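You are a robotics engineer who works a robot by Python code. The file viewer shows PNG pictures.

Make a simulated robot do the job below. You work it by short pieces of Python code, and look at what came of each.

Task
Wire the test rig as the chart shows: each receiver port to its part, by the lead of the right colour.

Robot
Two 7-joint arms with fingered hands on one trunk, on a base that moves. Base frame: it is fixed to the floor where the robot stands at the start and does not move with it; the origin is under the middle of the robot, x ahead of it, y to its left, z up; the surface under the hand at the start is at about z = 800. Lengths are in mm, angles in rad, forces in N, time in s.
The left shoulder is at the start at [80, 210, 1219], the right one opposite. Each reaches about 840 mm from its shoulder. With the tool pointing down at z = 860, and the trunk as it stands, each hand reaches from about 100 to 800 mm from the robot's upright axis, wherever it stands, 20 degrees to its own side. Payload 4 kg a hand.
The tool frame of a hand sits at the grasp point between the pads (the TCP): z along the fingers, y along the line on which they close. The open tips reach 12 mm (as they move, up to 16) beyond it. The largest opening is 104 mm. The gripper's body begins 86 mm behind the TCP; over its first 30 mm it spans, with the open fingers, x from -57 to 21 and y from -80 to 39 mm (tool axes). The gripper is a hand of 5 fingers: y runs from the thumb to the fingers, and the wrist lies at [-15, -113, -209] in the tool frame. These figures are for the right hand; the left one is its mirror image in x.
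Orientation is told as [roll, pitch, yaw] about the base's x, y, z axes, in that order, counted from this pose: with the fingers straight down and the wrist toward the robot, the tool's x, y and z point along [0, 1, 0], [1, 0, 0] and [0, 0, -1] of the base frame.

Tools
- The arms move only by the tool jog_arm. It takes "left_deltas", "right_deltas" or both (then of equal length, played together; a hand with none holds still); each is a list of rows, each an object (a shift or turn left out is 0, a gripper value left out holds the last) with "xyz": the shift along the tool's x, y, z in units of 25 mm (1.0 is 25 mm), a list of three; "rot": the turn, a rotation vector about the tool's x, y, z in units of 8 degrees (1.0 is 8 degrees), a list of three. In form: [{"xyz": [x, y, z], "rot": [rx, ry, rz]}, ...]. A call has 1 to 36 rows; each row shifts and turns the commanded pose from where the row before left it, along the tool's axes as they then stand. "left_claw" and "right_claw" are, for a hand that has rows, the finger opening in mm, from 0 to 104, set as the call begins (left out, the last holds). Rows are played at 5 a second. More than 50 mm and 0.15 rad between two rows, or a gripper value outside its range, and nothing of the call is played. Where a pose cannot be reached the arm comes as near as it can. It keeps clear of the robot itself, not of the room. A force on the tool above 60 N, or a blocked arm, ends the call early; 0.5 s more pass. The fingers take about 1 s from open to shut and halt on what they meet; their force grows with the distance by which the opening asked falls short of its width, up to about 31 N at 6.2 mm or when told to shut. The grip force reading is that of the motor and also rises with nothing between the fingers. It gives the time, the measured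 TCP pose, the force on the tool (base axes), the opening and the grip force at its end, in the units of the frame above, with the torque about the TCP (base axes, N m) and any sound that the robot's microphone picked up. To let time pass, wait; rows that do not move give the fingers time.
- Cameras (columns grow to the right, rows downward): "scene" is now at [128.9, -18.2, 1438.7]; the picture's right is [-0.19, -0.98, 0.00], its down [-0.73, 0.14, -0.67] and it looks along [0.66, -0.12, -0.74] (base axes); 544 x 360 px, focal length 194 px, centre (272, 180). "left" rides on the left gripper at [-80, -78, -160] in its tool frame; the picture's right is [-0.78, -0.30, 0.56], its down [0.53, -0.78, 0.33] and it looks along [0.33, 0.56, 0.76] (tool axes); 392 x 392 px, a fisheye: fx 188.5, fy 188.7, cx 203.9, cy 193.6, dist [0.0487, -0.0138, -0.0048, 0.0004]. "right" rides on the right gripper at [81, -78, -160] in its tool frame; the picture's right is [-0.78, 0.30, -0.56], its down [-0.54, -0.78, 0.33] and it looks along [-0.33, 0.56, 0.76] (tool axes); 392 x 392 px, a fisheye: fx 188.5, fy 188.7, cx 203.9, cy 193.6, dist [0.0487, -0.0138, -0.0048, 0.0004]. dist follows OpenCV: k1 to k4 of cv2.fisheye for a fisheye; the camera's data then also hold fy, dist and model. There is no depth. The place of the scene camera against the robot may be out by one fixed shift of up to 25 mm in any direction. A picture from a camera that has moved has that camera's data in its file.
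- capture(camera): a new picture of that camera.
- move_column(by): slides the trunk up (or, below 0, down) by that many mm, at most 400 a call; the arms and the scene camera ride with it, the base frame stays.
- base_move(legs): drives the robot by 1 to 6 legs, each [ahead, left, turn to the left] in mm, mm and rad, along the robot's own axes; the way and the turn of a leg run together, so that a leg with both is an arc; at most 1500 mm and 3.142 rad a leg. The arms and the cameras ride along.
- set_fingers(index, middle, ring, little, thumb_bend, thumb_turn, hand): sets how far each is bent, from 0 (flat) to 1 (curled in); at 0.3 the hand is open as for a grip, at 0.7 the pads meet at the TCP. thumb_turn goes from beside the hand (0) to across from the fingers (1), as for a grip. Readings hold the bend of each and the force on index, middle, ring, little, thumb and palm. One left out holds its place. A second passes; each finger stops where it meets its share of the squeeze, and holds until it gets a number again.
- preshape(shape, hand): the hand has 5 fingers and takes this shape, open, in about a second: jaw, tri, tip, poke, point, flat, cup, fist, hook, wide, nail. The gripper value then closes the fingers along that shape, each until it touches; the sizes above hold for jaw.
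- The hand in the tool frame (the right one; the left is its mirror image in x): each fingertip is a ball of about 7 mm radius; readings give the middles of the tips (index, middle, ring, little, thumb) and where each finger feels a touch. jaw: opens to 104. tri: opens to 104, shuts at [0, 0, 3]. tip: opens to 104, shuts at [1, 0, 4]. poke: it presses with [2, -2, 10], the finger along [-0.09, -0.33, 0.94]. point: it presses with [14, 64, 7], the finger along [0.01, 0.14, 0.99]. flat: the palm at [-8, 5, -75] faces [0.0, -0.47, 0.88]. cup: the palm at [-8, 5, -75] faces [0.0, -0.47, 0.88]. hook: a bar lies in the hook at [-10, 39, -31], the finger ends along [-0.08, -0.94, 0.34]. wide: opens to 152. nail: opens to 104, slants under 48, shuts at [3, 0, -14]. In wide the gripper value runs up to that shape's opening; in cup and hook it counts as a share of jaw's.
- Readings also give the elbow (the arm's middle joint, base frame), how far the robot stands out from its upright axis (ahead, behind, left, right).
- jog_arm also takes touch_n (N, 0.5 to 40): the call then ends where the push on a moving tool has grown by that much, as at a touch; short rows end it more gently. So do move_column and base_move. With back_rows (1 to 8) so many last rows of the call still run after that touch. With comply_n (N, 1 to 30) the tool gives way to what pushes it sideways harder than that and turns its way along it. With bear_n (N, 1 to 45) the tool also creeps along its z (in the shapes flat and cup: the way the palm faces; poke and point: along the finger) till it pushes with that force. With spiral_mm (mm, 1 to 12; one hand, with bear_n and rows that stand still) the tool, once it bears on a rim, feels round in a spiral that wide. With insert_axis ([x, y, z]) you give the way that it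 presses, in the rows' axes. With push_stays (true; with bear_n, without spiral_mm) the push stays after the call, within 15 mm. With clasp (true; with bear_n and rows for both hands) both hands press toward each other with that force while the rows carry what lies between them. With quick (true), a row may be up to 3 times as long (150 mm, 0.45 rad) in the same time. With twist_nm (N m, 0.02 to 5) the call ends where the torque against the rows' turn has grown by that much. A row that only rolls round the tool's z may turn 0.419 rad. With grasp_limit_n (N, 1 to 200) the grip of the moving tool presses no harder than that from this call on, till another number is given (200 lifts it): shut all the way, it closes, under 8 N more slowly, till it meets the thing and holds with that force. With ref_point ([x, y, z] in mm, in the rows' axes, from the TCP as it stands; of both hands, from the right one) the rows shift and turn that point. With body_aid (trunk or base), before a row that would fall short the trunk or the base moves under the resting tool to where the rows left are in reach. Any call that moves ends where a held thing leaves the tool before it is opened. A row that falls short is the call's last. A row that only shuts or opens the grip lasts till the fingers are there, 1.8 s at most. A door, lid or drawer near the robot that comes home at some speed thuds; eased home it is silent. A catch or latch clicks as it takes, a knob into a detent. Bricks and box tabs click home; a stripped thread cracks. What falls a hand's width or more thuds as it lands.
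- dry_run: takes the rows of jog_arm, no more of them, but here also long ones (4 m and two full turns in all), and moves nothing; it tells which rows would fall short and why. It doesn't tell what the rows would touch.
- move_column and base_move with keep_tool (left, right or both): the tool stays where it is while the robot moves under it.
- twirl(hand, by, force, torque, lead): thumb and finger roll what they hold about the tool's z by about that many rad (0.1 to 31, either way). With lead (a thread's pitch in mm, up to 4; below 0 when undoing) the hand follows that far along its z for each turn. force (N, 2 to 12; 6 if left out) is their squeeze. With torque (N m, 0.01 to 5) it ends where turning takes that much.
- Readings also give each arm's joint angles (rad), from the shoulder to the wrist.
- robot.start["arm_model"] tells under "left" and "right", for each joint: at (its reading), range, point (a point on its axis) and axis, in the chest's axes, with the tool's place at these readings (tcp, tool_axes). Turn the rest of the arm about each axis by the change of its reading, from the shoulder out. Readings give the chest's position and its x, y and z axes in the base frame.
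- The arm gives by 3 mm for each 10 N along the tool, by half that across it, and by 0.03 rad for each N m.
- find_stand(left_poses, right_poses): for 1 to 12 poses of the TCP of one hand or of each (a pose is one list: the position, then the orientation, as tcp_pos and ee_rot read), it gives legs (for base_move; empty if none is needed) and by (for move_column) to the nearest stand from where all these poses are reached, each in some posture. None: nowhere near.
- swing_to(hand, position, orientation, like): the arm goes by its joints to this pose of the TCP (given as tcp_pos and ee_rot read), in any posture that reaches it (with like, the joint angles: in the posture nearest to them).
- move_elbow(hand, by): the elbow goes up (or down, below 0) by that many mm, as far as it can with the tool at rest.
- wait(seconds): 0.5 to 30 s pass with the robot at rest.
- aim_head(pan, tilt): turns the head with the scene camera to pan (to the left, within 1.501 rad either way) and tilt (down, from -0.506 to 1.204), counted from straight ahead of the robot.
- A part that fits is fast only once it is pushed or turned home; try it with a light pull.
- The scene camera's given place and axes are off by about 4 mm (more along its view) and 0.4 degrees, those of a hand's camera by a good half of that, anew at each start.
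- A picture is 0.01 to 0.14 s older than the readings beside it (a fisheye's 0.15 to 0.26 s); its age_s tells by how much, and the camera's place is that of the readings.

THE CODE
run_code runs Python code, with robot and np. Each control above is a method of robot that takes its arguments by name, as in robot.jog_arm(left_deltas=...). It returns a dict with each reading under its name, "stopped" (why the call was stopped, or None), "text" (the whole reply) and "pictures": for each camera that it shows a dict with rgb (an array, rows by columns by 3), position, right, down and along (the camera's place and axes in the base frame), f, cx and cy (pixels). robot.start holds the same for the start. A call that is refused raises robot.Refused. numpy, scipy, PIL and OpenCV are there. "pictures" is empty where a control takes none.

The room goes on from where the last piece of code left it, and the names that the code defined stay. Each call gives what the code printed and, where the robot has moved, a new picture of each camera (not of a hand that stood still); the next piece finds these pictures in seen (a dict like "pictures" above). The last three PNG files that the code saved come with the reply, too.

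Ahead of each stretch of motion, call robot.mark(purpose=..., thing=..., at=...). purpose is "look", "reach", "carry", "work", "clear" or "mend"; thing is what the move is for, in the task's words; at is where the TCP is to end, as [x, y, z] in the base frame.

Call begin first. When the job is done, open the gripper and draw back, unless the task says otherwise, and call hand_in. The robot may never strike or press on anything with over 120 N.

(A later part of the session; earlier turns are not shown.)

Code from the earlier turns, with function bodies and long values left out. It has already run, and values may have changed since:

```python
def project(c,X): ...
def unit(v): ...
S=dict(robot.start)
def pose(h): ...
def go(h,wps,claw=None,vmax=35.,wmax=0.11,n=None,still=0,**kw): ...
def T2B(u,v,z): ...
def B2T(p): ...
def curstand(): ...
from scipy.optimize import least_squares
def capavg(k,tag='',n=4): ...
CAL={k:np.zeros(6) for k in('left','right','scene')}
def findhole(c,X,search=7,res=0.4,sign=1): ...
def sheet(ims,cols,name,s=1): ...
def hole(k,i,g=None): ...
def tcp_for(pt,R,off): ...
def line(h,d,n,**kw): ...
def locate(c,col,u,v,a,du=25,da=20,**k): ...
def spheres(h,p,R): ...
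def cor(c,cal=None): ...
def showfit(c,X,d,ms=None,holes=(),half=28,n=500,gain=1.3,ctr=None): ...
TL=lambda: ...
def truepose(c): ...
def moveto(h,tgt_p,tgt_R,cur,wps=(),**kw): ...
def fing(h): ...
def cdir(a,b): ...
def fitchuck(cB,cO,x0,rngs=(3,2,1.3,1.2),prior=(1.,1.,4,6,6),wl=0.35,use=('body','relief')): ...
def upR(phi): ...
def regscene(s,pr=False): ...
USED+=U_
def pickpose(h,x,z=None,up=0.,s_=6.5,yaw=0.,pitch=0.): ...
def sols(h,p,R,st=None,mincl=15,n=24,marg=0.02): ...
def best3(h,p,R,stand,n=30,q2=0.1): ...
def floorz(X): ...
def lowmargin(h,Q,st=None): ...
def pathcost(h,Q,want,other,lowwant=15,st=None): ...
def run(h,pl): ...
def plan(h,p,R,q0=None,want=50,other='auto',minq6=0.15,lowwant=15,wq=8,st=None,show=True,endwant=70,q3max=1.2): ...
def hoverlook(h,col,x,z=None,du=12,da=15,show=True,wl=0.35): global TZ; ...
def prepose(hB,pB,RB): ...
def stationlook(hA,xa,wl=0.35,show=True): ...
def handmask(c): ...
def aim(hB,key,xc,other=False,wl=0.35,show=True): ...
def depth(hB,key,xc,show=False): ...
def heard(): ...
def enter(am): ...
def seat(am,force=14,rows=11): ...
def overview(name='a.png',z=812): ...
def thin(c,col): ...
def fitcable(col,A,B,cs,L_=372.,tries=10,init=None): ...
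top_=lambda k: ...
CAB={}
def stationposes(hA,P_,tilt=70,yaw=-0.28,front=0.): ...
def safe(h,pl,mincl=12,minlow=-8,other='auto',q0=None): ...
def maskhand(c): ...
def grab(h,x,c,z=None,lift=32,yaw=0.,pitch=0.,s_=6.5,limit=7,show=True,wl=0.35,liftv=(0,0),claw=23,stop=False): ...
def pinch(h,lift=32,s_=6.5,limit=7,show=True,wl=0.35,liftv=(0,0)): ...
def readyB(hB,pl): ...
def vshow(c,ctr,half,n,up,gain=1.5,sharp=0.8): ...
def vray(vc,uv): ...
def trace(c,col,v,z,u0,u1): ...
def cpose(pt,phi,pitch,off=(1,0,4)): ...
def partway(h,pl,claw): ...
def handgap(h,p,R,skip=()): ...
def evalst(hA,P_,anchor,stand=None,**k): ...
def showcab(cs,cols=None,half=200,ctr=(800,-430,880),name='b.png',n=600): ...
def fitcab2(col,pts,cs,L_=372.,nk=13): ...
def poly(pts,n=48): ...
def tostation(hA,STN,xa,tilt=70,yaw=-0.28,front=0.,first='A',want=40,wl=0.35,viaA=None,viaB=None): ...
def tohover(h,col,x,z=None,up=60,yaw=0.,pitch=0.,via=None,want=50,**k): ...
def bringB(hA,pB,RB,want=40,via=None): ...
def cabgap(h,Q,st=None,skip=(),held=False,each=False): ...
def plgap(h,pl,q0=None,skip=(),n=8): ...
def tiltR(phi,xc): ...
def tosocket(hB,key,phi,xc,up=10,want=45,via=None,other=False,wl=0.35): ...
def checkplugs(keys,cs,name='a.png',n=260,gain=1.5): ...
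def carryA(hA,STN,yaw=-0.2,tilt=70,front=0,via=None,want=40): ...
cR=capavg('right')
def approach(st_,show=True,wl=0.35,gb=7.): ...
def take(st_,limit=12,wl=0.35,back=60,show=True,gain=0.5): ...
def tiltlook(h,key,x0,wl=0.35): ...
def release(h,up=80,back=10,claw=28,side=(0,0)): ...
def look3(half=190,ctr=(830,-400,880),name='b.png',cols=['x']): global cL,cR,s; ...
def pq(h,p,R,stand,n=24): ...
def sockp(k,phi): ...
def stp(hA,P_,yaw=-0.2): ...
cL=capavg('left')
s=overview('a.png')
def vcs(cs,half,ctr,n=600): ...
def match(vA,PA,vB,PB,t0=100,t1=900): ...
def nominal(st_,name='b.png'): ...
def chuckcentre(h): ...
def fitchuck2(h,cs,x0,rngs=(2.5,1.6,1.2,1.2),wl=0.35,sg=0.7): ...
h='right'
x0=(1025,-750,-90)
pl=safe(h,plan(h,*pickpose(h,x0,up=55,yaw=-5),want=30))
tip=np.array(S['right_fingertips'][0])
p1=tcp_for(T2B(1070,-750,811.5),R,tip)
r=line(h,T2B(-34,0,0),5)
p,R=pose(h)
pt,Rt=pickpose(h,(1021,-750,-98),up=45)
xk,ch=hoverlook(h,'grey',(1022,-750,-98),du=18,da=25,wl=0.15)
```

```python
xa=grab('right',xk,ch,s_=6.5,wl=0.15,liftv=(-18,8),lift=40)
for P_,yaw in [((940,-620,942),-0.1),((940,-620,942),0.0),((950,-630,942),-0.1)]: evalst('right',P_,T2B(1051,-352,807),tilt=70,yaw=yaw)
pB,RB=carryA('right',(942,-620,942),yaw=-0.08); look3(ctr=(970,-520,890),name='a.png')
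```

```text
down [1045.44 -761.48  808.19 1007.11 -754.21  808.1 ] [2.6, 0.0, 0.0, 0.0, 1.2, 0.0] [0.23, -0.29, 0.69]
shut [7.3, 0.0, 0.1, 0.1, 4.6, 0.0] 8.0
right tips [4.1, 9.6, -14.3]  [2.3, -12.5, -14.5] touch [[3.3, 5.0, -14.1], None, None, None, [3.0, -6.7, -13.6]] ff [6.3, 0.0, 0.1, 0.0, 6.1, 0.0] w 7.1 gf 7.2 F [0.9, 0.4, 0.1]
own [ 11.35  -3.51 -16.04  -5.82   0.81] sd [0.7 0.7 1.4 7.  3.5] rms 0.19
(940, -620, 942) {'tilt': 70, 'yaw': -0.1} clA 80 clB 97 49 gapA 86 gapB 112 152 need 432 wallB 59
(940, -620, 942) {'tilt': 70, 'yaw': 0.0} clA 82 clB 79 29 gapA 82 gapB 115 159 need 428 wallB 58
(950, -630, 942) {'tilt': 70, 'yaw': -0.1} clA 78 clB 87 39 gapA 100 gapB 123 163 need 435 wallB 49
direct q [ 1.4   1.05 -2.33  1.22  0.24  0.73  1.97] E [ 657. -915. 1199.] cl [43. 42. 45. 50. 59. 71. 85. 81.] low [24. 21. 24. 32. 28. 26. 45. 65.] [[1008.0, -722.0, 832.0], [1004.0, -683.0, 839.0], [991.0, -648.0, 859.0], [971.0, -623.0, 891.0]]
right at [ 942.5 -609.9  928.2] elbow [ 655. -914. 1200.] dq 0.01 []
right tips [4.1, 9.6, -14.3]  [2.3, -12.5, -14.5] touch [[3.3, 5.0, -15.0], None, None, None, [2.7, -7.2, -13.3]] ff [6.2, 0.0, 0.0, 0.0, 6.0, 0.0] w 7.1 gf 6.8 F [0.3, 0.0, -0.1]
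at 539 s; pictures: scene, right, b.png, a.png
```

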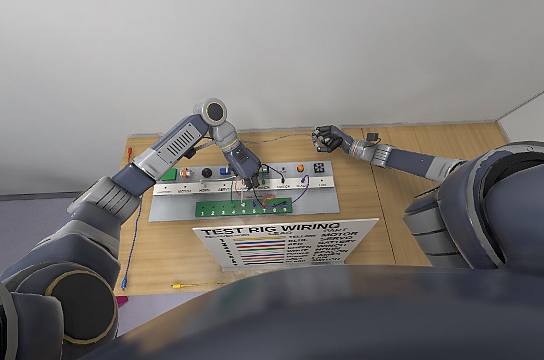

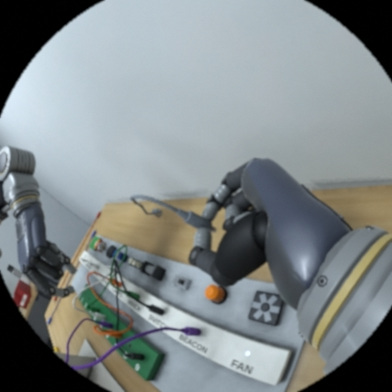

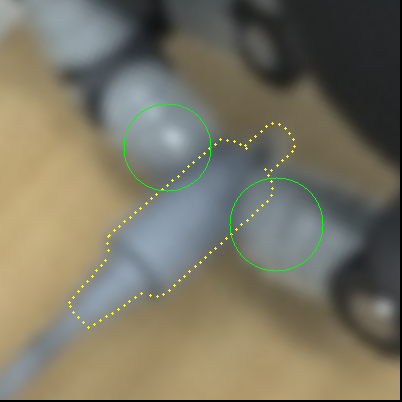

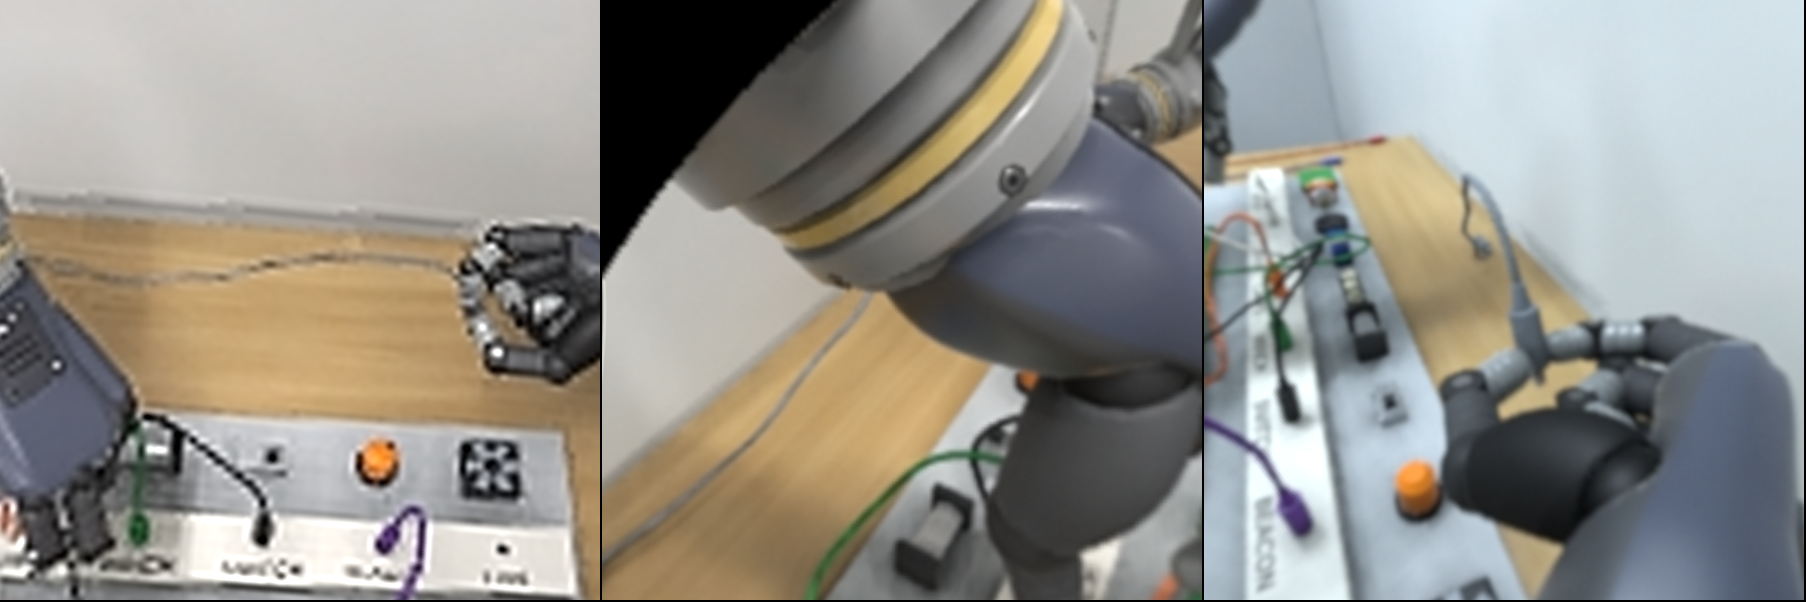

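```python
vS,vL,vR=vcs([s,cL,cR],190,(970,-520,890))
Rc_=[(316,290),(305,245),(288,205),(270,178),(261,182),(265,205),(261,228),(275,245)]
pts=match(vS,[(440,266),(400,260),(360,257),(320,260),(270,265),(220,277),(150,282),(90,272)],vR,Rc_,400,950)
CAB['grey']=poly([tuple(q) for q in pts],30)
pre=prepose('left',pB,RB); print(B2T(pre[0]))
pl=plan('left',pre[0]+T2B(8,130,10),pre[1],want=30); pl+=plan('left',*pre,q0=pl[-1][2],want=30); plgap('left',pl)
```

```text
(440, 266) [ 930. -586.  997.] 0
(400, 260) [ 937. -565.  990.] 1
(360, 257) [ 951. -546.  971.] 0
(320, 260) [ 947. -523.  970.] 0
(270, 265) [ 986. -500.  904.] 1
(220, 277) [ 964. -468.  920.] 0
(150, 282) [ 986. -425.  876.] 5
(90, 272) [1001. -384.  861.] 0
[ 990.44 -598.54  963.82]
direct q [ 0.08  0.91 -0.94  0.81  1.66 -1.15 -1.39] E [ 723. -171. 1142.] cl [96. 93. 89. 81. 67. 55. 44. 34.] low [ 70.  72.  75.  78.  83. 105. 138. 143.] [[825.0, -389.0, 943.0], [868.0, -414.0, 948.0], [913.0, -436.0, 957.0], [957.0, -454.0, 966.0]]
direct q [-0.25  0.97 -0.93  0.63  1.71 -0.94 -1.34] E [ 747. -248. 1157.] cl [34. 33. 33. 33. 34. 36. 39. 33.] low [143. 141. 140. 138. 137. 135. 134. 133.] [[1000.0, -487.0, 973.0], [1001.0, -514.0, 971.0], [999.0, -542.0, 969.0], [996.0, -570.0, 967.0]]
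   gap grey [150 125  98  76  63  51  34  33  49  44  41  33  31  35  32  29  24]
at 539 s; pictures: none, as the robot has not moved
```

```python
robot.mark(purpose='reach',thing='the plug in the other hand',at=list(pB))
if S['left_grip_width']>26: partway('left',pl,24)
run('left',safe('left',pl)); st_=stationlook('right',np.array([10.3,-2.2,-14,-2,1]),wl=0.35)
```

```text
left at [ 989.6 -597.8  964.4] elbow [ 747. -238. 1153.] dq 0.04 []
no holes
own [ 11.02  -3.11 -14.69  -2.4    3.9 ] sd [0.6 0.6 1.1 4.8 2.4] rms 0.15
joint [ 10.34  -2.36 -13.32   0.31   5.22] sd [0.2 0.1 0.2 1.3 0.8] rms 0.36
holes 0 1 in B [-48.59   7.59  24.42] [ 0.1 -0.   1. ]
at 544 s; pictures: scene, left, a.png
```

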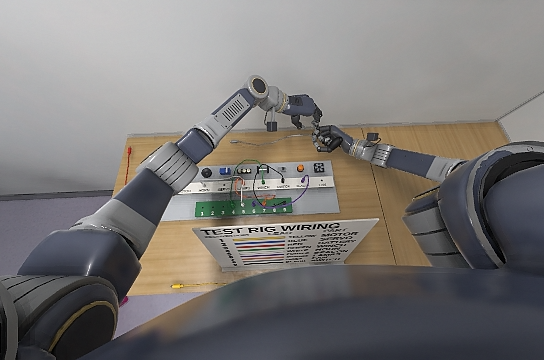

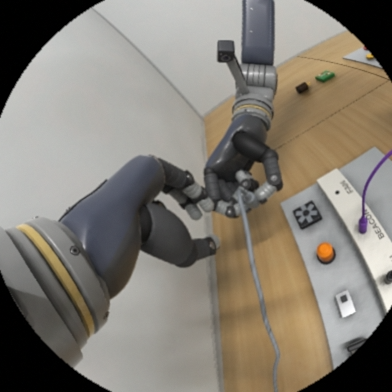

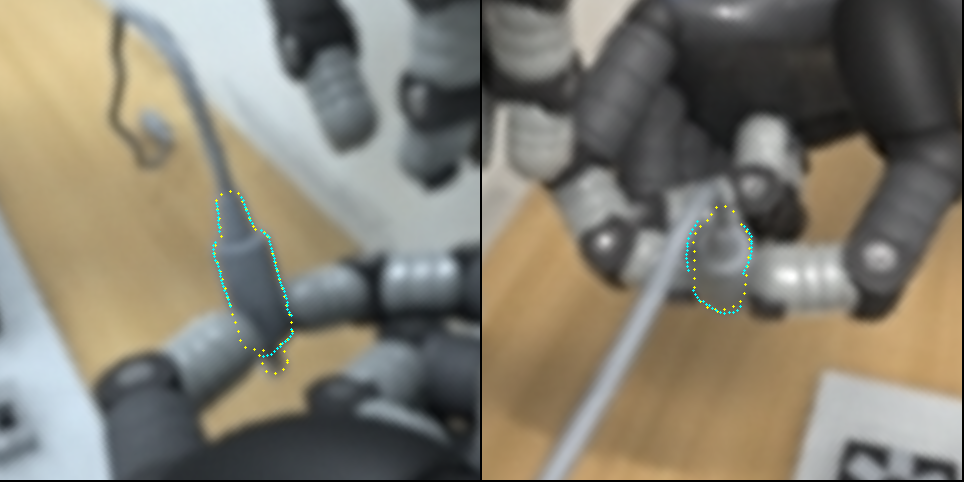

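```python
st_['d']=unit(st_['d']+st_['cur'][1][:,2]*0.4); st_=approach(st_,gb=6.3); nominal(st_)
```

```text
no holes
joint [  9.4   -2.68 -13.49  -1.95   4.67] sd [0.2 0.2 0.1 0.8 0.8] rms 0.37
in B [-1.1   1.51 11.89] [0.01 0.04 1.  ] ffA [5.8, 0.1, 0.0, 0.0, 5.7, 0.0] ffB [0.0, 0.0, 0.0, 0.0, 0.0, 0.1] elbow [ 722. -215. 1130.]
no holes
at 547 s; pictures: scene, left, a.png, b.png
```

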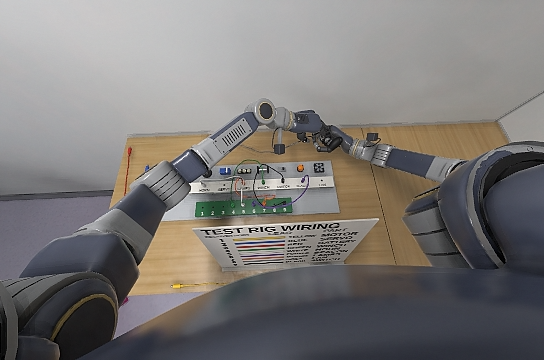

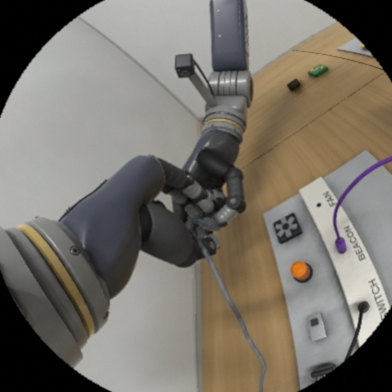

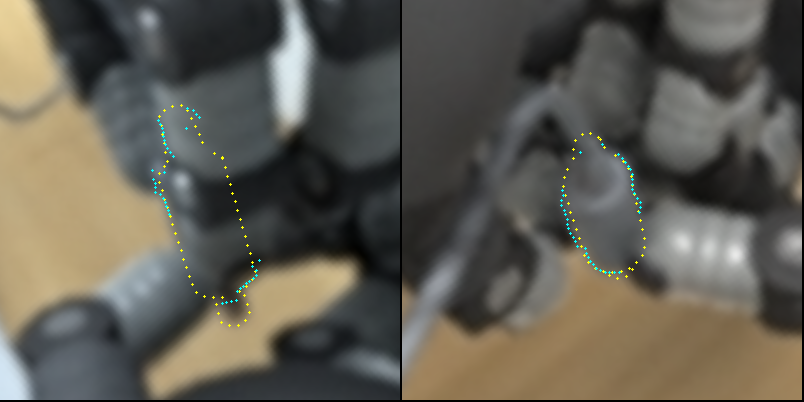

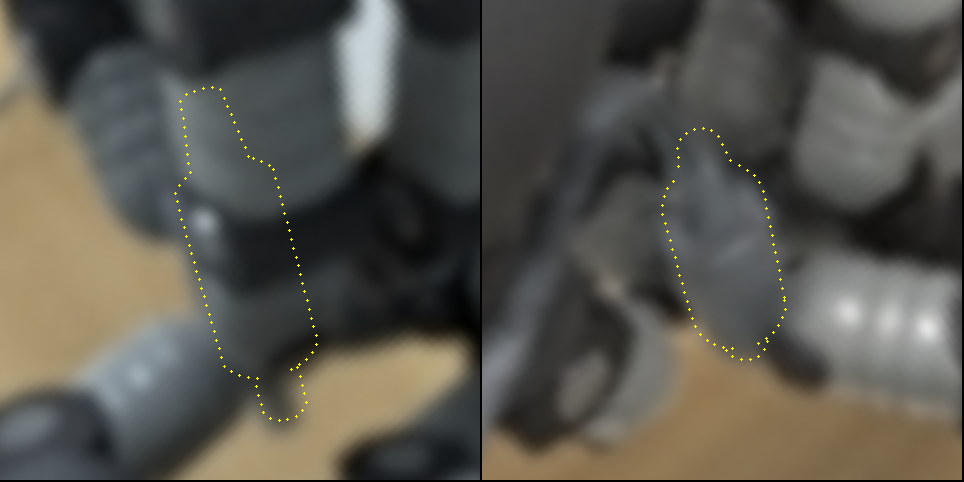

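```python
st_['inB']=np.array([-0.4,1.6,11.3]); xc=take(st_,gain=0.9,back=150); CAB.pop('grey')
tipc=xc[:3]+TL()*cdir(*xc[3:])
for phi in(-75,-90,-110,-125,-140):
    R=tiltR(phi,xc); p=tcp_for(hole('S',9),R,tipc); X_,r_=spheres('left',p,R)
    print(phi,'cl %.0f q4 %.1f'%pq('left',p,R,curstand()),{k:int((np.linalg.norm(X_[:,None]-v[None],axis=2)-r_[:,None]).min()) for k,v in CAB.items() if k in('purple','black')})
s=overview('a.png')
```

```text
err [-0.4 -0.2  1.5]
left tips [-10.0, 8.8, 5.1] [8.8, 2.9, 2.3] [-0.1, -8.7, 2.5] touch [[-8.5, 7.0, 6.1], [3.5, 2.9, 1.7], None, None, [-0.7, -4.0, 3.4]] ff [9.4, 2.4, 0.0, 0.0, 9.1, 0.1] w 3.2 gf 11.8 F [0.26, -0.82, 1.14]
left tips [-10.0, 8.8, 5.1] [9.4, 1.9, 2.0] [2.4, -7.5, 1.8] touch [[-6.4, 7.4, 3.9], [4.8, 2.1, 2.0], None, None, [0.9, -2.1, 2.9]] ff [10.4, 6.8, 0.0, 0.1, 10.7, 0.1] w 0.0 gf 11.8 F [-0.2, 0.8, 0.3]
chuck [-0.45  2.84  8.62  7.2  -6.26] sd [0.3 0.4 0.4 1.8 3.5] rms 0.30 tip in tool [ 2.04  0.67 28.35]
-75 cl 105 q4 0.9 {'purple': -11, 'black': 81}
-90 cl 99 q4 0.8 {'purple': 3, 'black': 80}
-110 cl 79 q4 0.3 {'purple': 23, 'black': 89}
-125 cl -999 q4 0.0 {'purple': 36, 'black': 102}
-140 cl -999 q4 0.0 {'purple': 49, 'black': 117}
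at 557 s; pictures: scene, right, left, b.png, a.png
```

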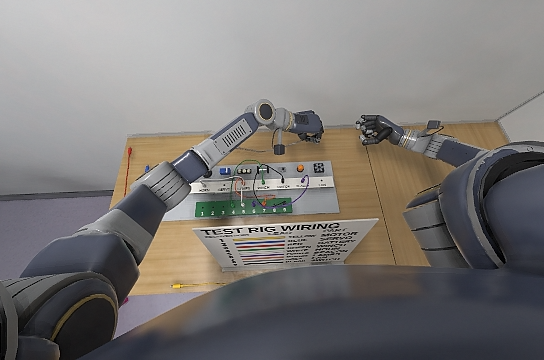

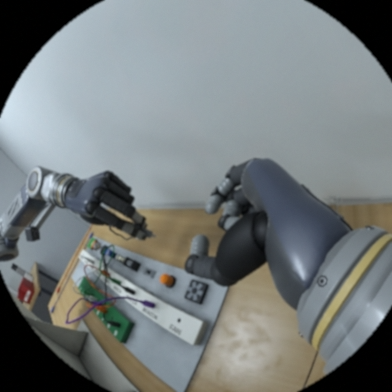

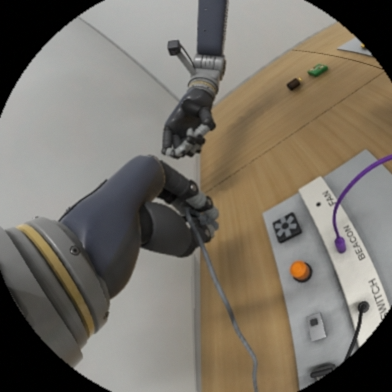

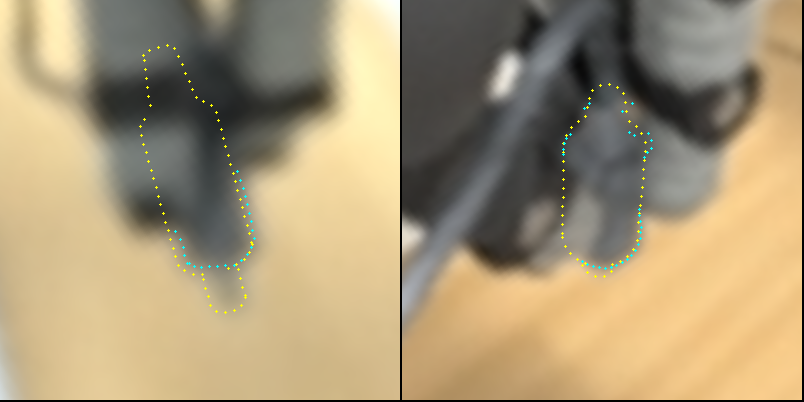

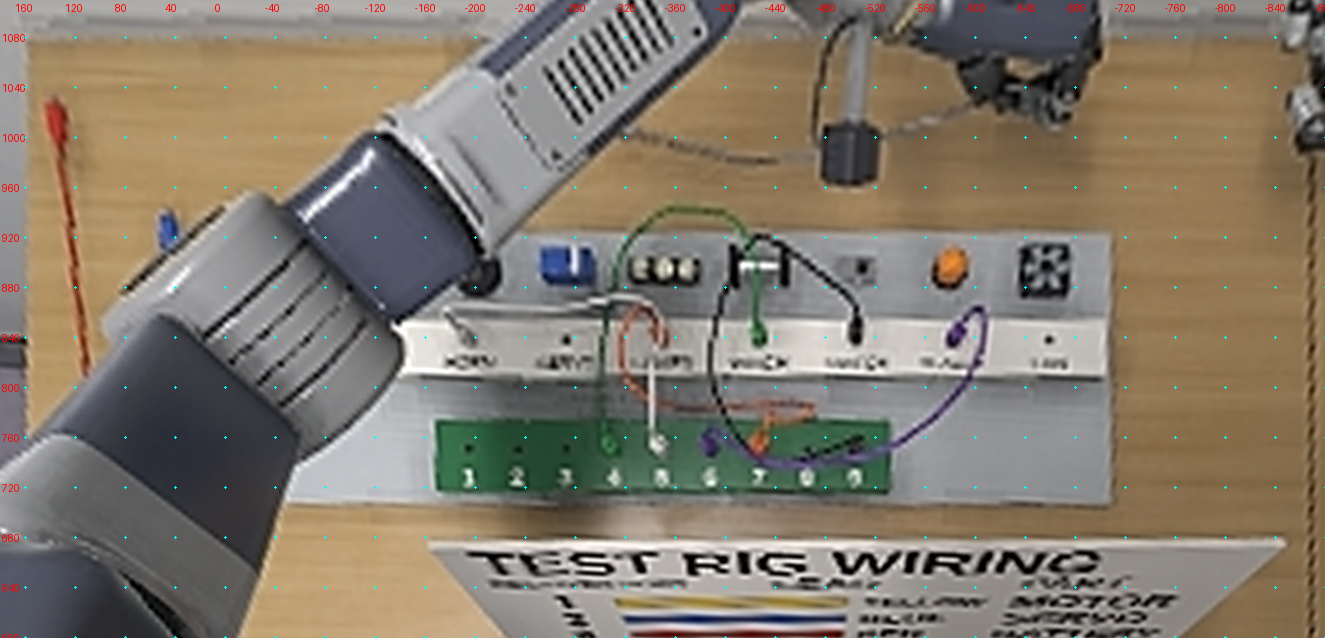

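```python
xc=np.array([-0.5,2.8,8.8,5.5,-4.]); am=tosocket('left',('S',9),-99,xc,want=40,other=True)
```

```text
direct q [-0.42  1.   -1.53  0.68  1.92 -0.79 -1.14] E [ 755. -288. 1174.] cl [42. 45. 49. 53. 58. 63. 68. 74.] low [84. 61. 47. 34. 21. 10.  1. -8.] [[921.0, -624.0, 937.0], [892.0, -638.0, 915.0], [868.0, -647.0, 895.0], [849.0, -651.0, 878.0]]
   gap purple [117  97  78  61  47  34  25  18  15]
left at [ 835.5 -652.5  862.6] elbow [ 750. -282. 1161.] dq 0.12 []
left tips [-10.0, 8.8, 5.1] [9.4, 1.9, 2.0] [2.4, -7.5, 1.8] touch [[-6.9, 7.3, 4.0], [5.4, 2.0, 2.0], None, None, [0.6, -2.2, 3.8]] ff [10.3, 6.8, 0.0, 0.0, 10.5, 0.0] w 0.0 gf 12.5 F [0.0, 0.6, -0.5]
no holes
chuck [-1.81  2.95  8.86  3.81 -5.81] sd [0.4 0.4 0.6 1.8 2.6] rms 0.44 tip in tool [-0.49  0.92 28.71]
tip-hole: kept [-1.47  0.59  9.85] refit [-3.27  1.37  9.95] axis [-0.03  0.04 -1.  ] hole seen off [ 0.67 -0.38  0.  ] 0.94
at 558 s; pictures: scene, left, a.png
```

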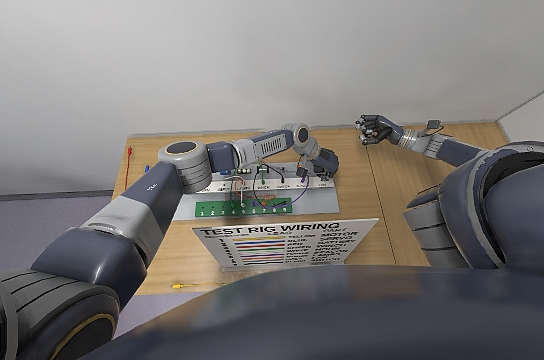

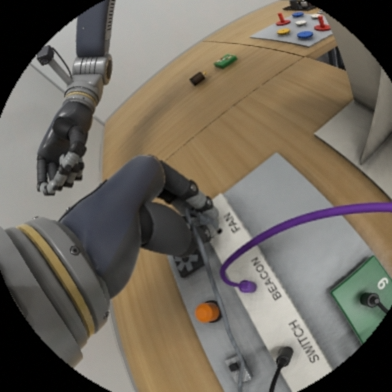

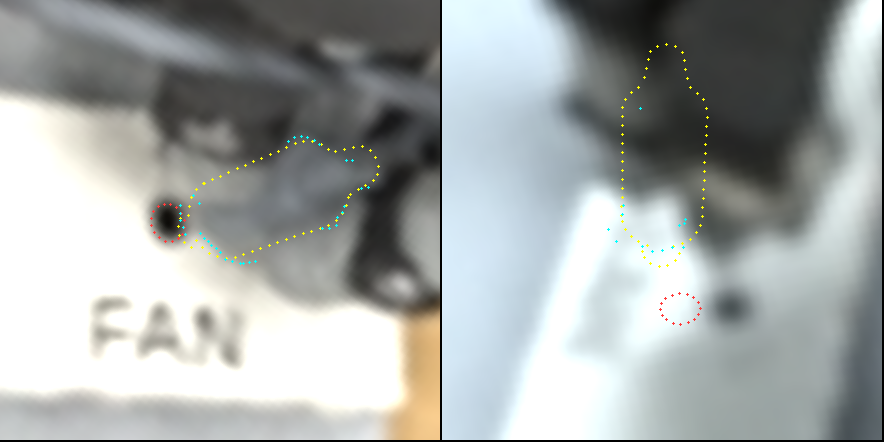

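```python
def regone(c,key,search=4):
    """shift the camera so that this one hole falls where it is seen"""
    c.pop('pe',None); H=hole(*key); f=findhole(cor(c),H,search); assert f and f[2]>0.4,f
    U=np.array(f[0]); g=lambda e:np.r_[(project(cor(c,CAL[c['cam']]+e),H)-U)/0.1,e/[.7,.7,.7,.0015,.0015,.0015]]
    c['pe']=least_squares(g,np.zeros(6),x_scale=[1,1,1,.002,.002,.002]).x; print(c['cam'],'reg',c['pe'][:3].round(1),(c['pe'][3:]*1e3).round(1),'%.2f'%f[2])
key=('S',9); H=hole(*key); cB=capavg('left',n=8); regone(cB,key); cO=capavg('right',n=8); regone(cO,key)
x_,X,d,ms=fitchuck(cB,cO,xc,prior=(1,1,2,4,4),rngs=(2,1.3,1.2),wl=0.6); p,R=truepose(cB); print('kept',B2T(p+R@(xc[:3]+TL()*cdir(*xc[3:]))-H),'refit',B2T(X+d*TL()-H),B2T(d))
sheet([showfit(c_,X,d,ms,[H],n=560,half=28,gain=1.1,ctr=X+10*d) for c_ in(cB,cO)],2,'a.png')
```

```text
left reg [ 0.5 -0.1 -0. ] [ 0.1  0.6 -0.1] 0.95
right reg [-1.3 -1.1  0.7] [ 2.1 -1.6  1.5] 0.57
chuck [-0.56  2.14 10.32  6.75 -5.2 ] sd [0.3 0.4 0.4 1.6 2.8] rms 0.28 tip in tool [ 1.78  0.34 30.11]
kept [-2.06  0.81  9.58] refit [-1.68  1.73  8.04] [ 0.02  0.02 -1.  ]
at 558 s; pictures: a.png
```

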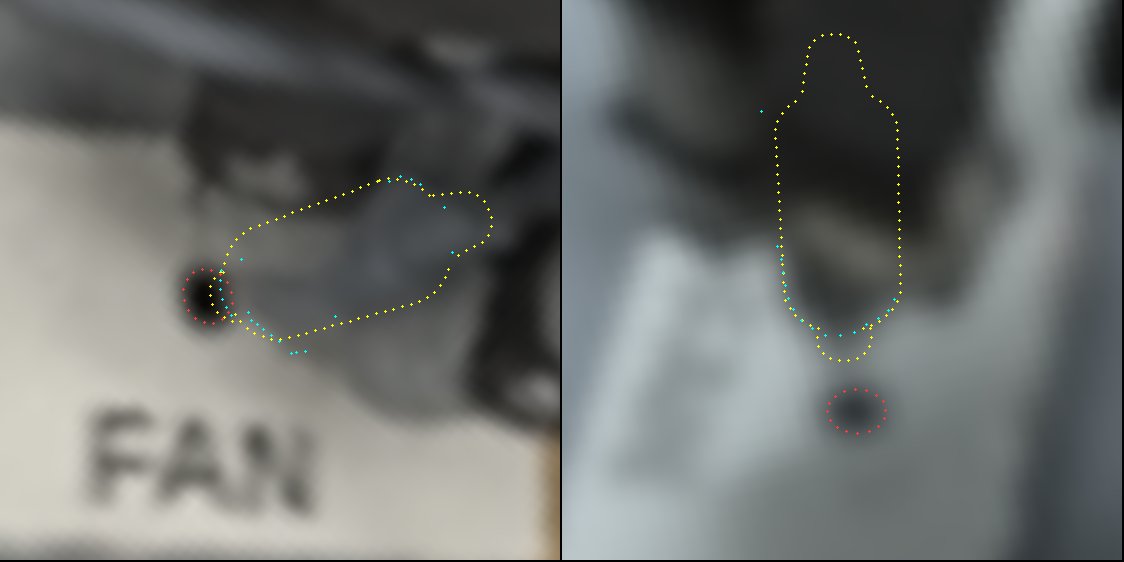

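```python
am['err']=T2B(-1.9,0.5,9.4); am['xc']=xc; t=enter(am); fing('left')
if t[2]<-1.8: ok,t=seat(am); fing('left')
```

```text
no holes
tip-hole [ 0.81 -0.92 -3.44] holes 0 F [-0.1, -0.2, 0.7] ff [11.0, 7.1, 0.0, 0.0, 10.8, 0.1] [] | stopped in row 6 (left hand): the force on the tool changed by as much as was asked; the commanded pose now lies on the row's line, as far along as the tool got
left tips [-10.0, 8.8, 5.1] [9.4, 1.9, 2.0] [2.4, -7.5, 1.8] touch [[-7.1, 7.0, 4.2], [5.5, 2.5, 2.3], None, None, [1.5, -2.2, 3.9]] ff [11.0, 7.1, 0.0, 0.0, 10.8, 0.1] w 0.0 gf 12.3 F [-0.1, -0.2, 0.7]
no holes
tip-hole [ -0.76  -1.51 -11.16] holes 0 F [-0.98, 2.31, 10.77] ff [11.9, 0.0, 0.1, 0.0, 14.6, 0.1] ['heard: snap'] | None
left tips [-10.6, 8.0, 4.7] [8.4, -0.4, 0.8] [2.4, -7.5, 1.8] touch [[-6.9, 6.8, 5.0], None, None, None, [1.4, -1.6, 3.2]] ff [11.9, 0.0, 0.1, 0.0, 14.6, 0.1] w 0.0 gf 11.6 F [-0.98, 2.31, 10.77]
at 564 s; pictures: scene, left
```

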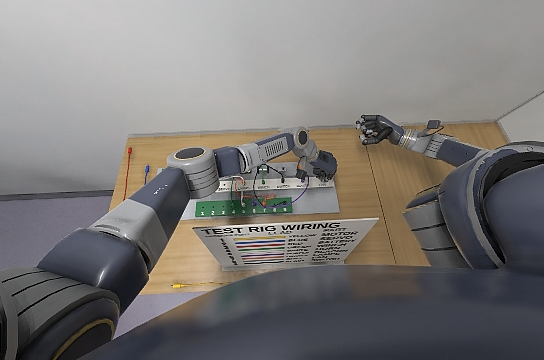

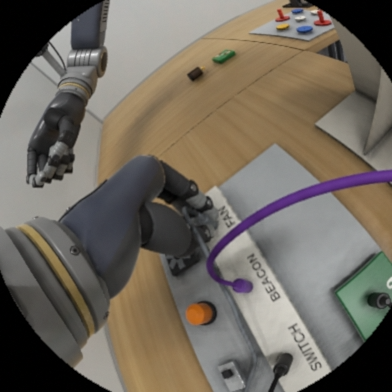

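```python
USED.append(('S',9)); release('left',up=85,back=45,claw=28); look3(ctr=(900,-540,880)); s=overview('a.png'); print(B2T(S['left_elbow']))
```

```text
F [0.1, 0.0, -0.1] [0.1, 0.0, 0.1, 0.0, 0.0, 0.0]
no holes
[ 766.4  -295.54 1195.9 ]
at 568 s; pictures: scene, left, b.png, a.png
```

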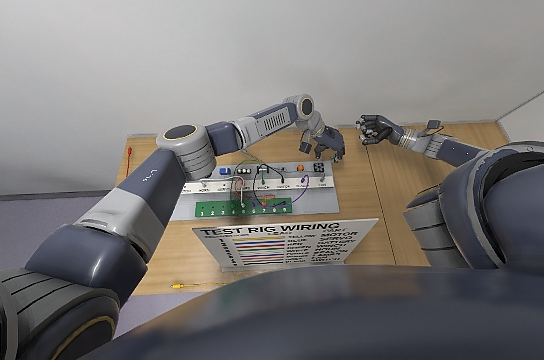

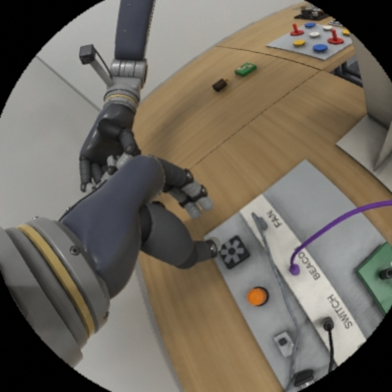

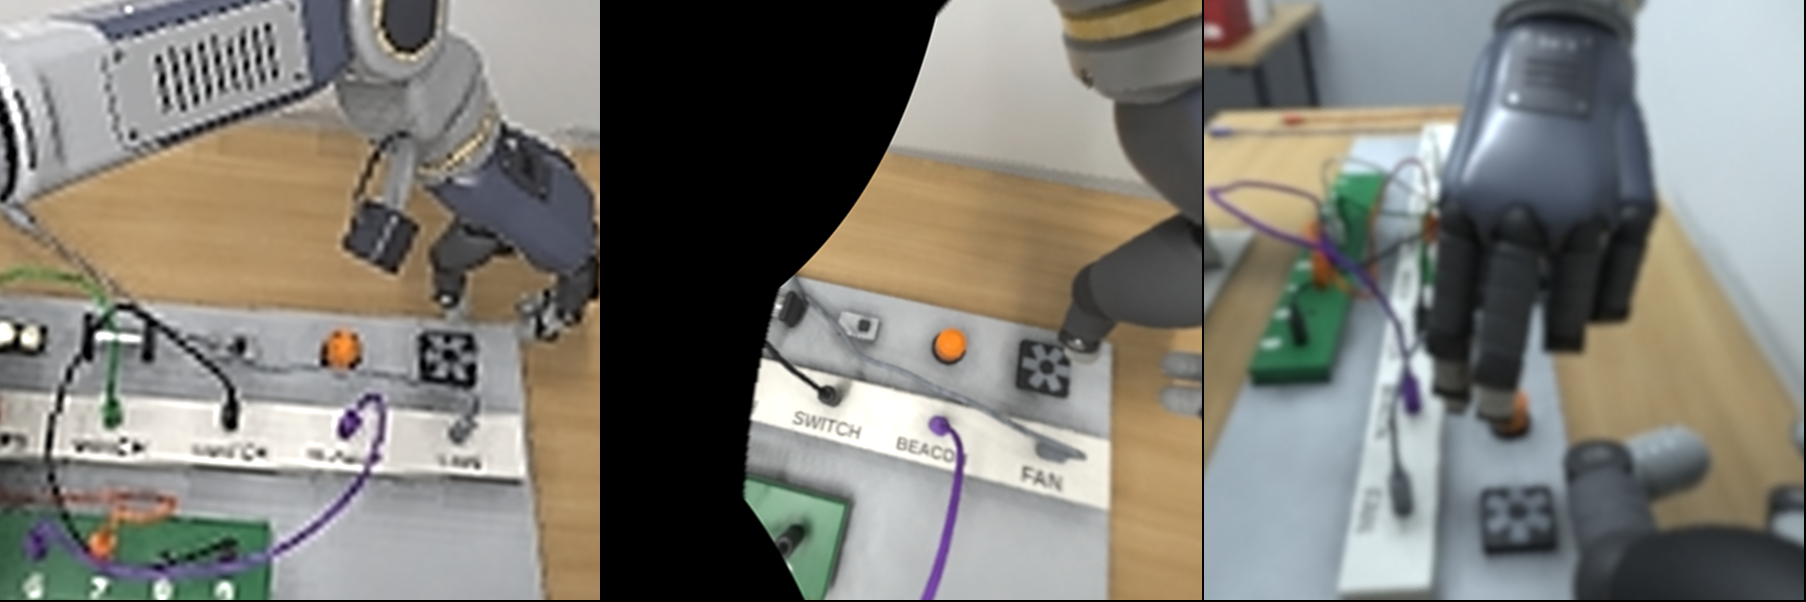

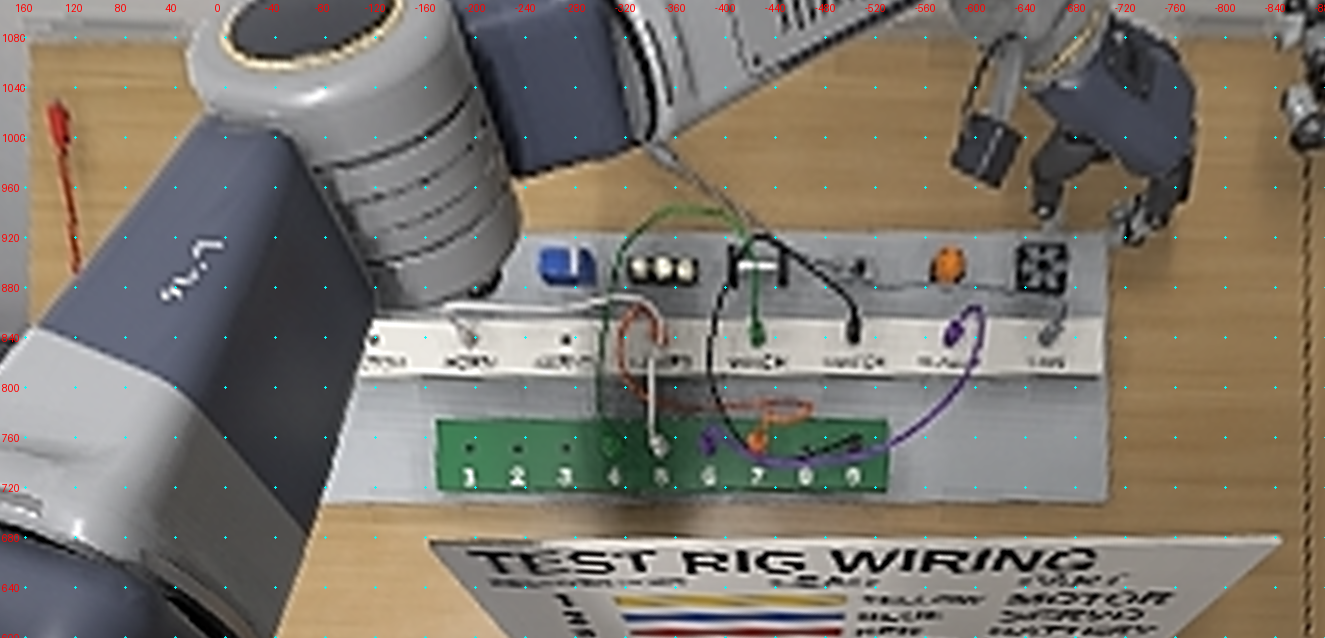

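```python
import inspect
look3(half=200,ctr=(900,-450,830))
```

```text
no holes
at 568 s; pictures: b.png
```

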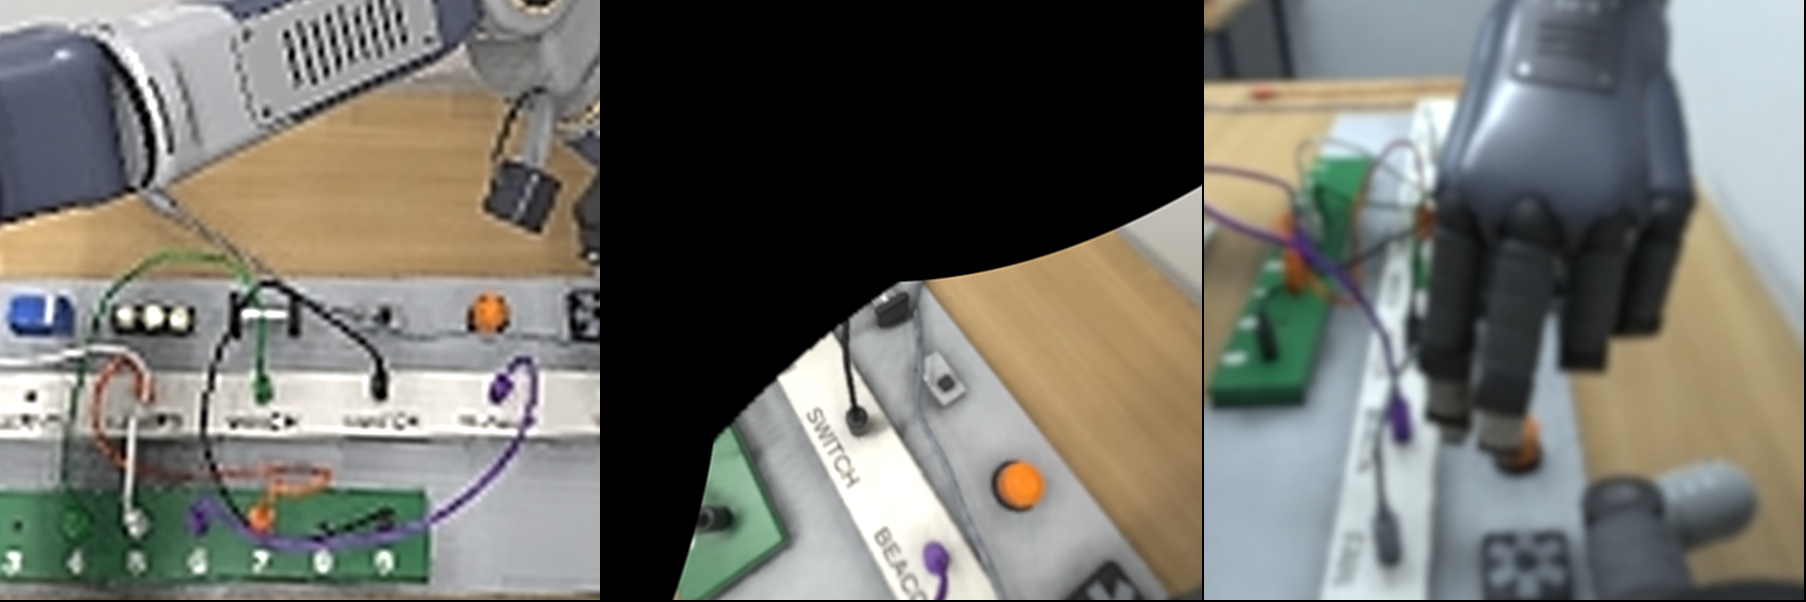

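```python
x=(989,-350,48)
for yw in (0,-15,-30,15):
    print(yw,pq('left',*pickpose('left',x,yaw=yw),curstand()), handgap('left',*pickpose('left',x,yaw=yw)))
anchor=hole('S',9)+[0,0,30]
for P_ in [(935,-490,950),(935,-460,950),(960,-470,945),(920,-480,960),(950,-500,945)]:
    evalst('left',P_,anchor,tilt=70,yaw=-0.2)
print(B2T(pose('left')[0]),B2T(S['left_elbow']),B2T(pose('right')[0]),B2T(S['right_elbow']))
pl=plan('left',*pickpose('left',x,up=60),want=50); plgap('left',pl)
```

```text
0 (np.float64(79.69699205052564), np.float64(0.8216486010820296)) 39.908973416288944
-15 (np.float64(80.78984050733527), np.float64(0.6675090666596014)) 53.793791632892194
-30 (np.float64(58.36745124467939), np.float64(0.44160100208450964)) 63.69297543519994
15 (np.float64(79.69699205052564), np.float64(0.9232373089033648)) 27.28859214162923
(935, -490, 950) {'tilt': 70, 'yaw': -0.2} clA 71 clB 120 74 gapA 40 gapB 92 140 need 307 wallB 67
(935, -460, 950) {'tilt': 70, 'yaw': -0.2} clA 71 clB 120 74 gapA 43 gapB 82 129 need 329 wallB 67
(960, -470, 945) {'tilt': 70, 'yaw': -0.2} clA 66 clB 95 49 gapA 45 gapB 99 149 need 326 wallB 42
(920, -480, 960) {'tilt': 70, 'yaw': -0.2} clA 81 clB 135 89 gapA 47 gapB 87 131 need 317 wallB 82
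(950, -500, 945) {'tilt': 70, 'yaw': -0.2} clA 66 clB 105 59 gapA 39 gapB 103 153 need 302 wallB 52
[ 880.58 -657.51  919.3 ] [ 766.4  -295.54 1195.9 ] [ 946.34 -755.17  967.4 ] [ 633.27 -933.88 1237.2 ]
direct q [ 0.43  0.78 -1.39  1.05  1.03 -0.71 -0.39] E [ 667. -110. 1122.] cl [61. 85. 81. 80. 66. 54. 45. 41.] low [51. 33. 18. 27. 40. 34. 30. 30.] [[908.0, -609.0, 904.0], [943.0, -538.0, 881.0], [967.0, -470.0, 865.0], [985.0, -405.0, 856.0]]
at 568 s; pictures: none, as the robot has not moved
```

```python
pl=safe('left',plan('left',*pickpose('left',x,up=65,yaw=-8),want=50)); print(plgap('left',pl))
```

```text
direct q [ 0.37  0.73 -1.19  1.    1.08 -0.84 -0.68] E [ 663. -128. 1109.] cl [61. 83. 77. 72. 70. 58. 47. 39.] low [51. 36. 22. 25. 42. 41. 37. 35.] [[905.0, -613.0, 906.0], [937.0, -547.0, 887.0], [963.0, -481.0, 873.0], [983.0, -414.0, 864.0]]
None
at 568 s; pictures: none, as the robot has not moved
```

```python
xk,ch=tohover('left','grey',(989,-350,48),up=65,yaw=-8,wl=0.15)
```

```text
direct q [ 0.37  0.73 -1.19  1.    1.08 -0.84 -0.68] E [ 663. -128. 1109.] cl [61. 83. 77. 72. 70. 58. 47. 39.] low [51. 36. 22. 25. 42. 41. 37. 35.] [[905.0, -613.0, 906.0], [937.0, -547.0, 887.0], [963.0, -481.0, 873.0], [983.0, -414.0, 864.0]]
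left at [ 996.4 -344.2  858.6] elbow [ 661. -126. 1102.] dq 0.04 []
grey search [ 992. -350.   53.] 0.89 fit [ 991.91 -350.18   54.62] 0.15
at 571 s; pictures: scene, left, a.png
```

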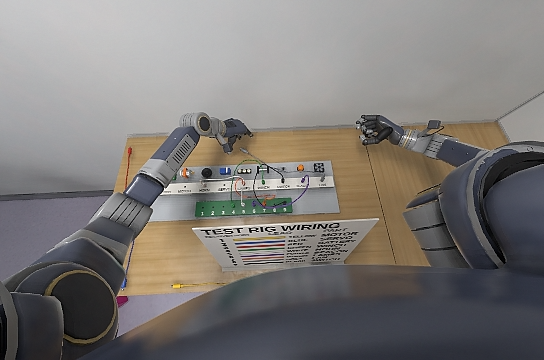

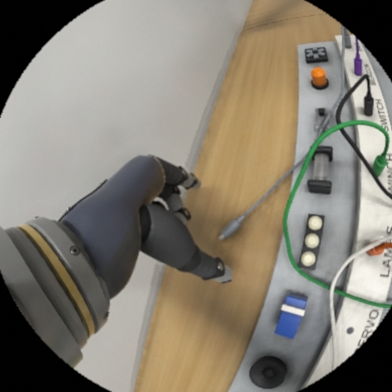

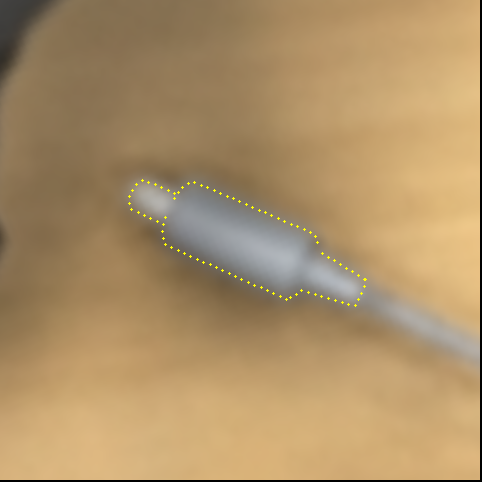

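```python
print(handgap('left',*pickpose('left',xk,yaw=-5)))
xa=grab('left',xk,ch,s_=6.3,yaw=-5,liftv=(0,-10),lift=40,wl=0.15); print(xa)
```

```text
40.62104078976597
down [1013.82 -357.28  807.93  984.41 -332.12  807.39] [1.1, 0.0, 0.1, 0.0, 2.3, 0.0] [-0.32, 0.06, 1.71]
shut [7.8, 0.0, 0.0, 0.0, 5.1, 0.1] 8.6
left tips [-3.7, 9.3, -13.8]  [-1.6, -12.9, -14.8] touch [[-4.1, 4.7, -14.2], None, None, None, [-2.4, -7.0, -13.7]] ff [5.2, 0.0, 0.0, 0.0, 5.0, 0.0] w 7.4 gf 6.9 F [0.6, 0.1, 0.1]
own [-11.03  -4.15 -16.24  -4.66  -0.3 ] sd [0.7 0.8 1.4 6.2 3.5] rms 0.18
[-11.03  -4.15 -16.24  -4.66  -0.3 ]
at 577 s; pictures: scene, left, b.png
```

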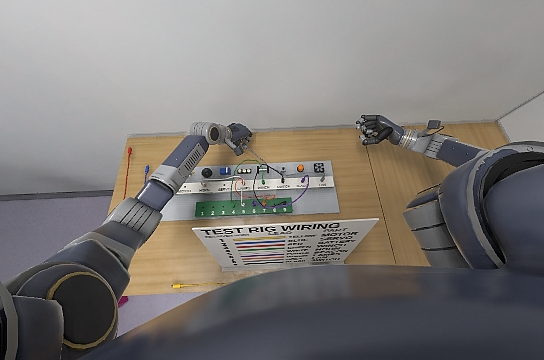

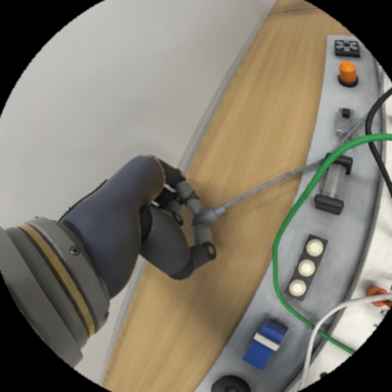

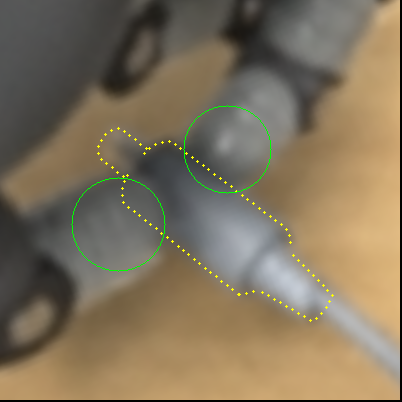

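```python
pB,RB=carryA('left',(940,-470,950),yaw=-0.2,via=(0,-15,25))
look3(half=200,ctr=(880,-520,890))
```

```text
direct q [ 0.53  0.59 -1.46  1.05  2.26 -0.6  -0.47] E [ 619. -122. 1088.] cl [41. 57. 64. 67. 69. 72. 74. 72.] low [50. 31. 17. 17. 29. 44. 58. 58.] [[978.0, -395.0, 860.0], [954.0, -432.0, 870.0], [939.0, -460.0, 890.0], [935.0, -476.0, 914.0]]
   gap green [46 25 12  8 12 20 32 44 45]
left at [ 939.7 -480.2  935.5] elbow [ 617. -122. 1083.] dq 0.03 []
left tips [-3.7, 9.1, -14.0]  [-3.7, -13.4, -14.9] touch [[-4.0, 4.8, -14.3], None, None, None, [-2.6, -7.3, -14.6]] ff [5.1, 0.0, 0.0, 0.0, 5.0, 0.0] w 7.4 gf 6.9 F [-0.1, -0.2, -0.5]
no holes
at 580 s; pictures: scene, left, b.png
```

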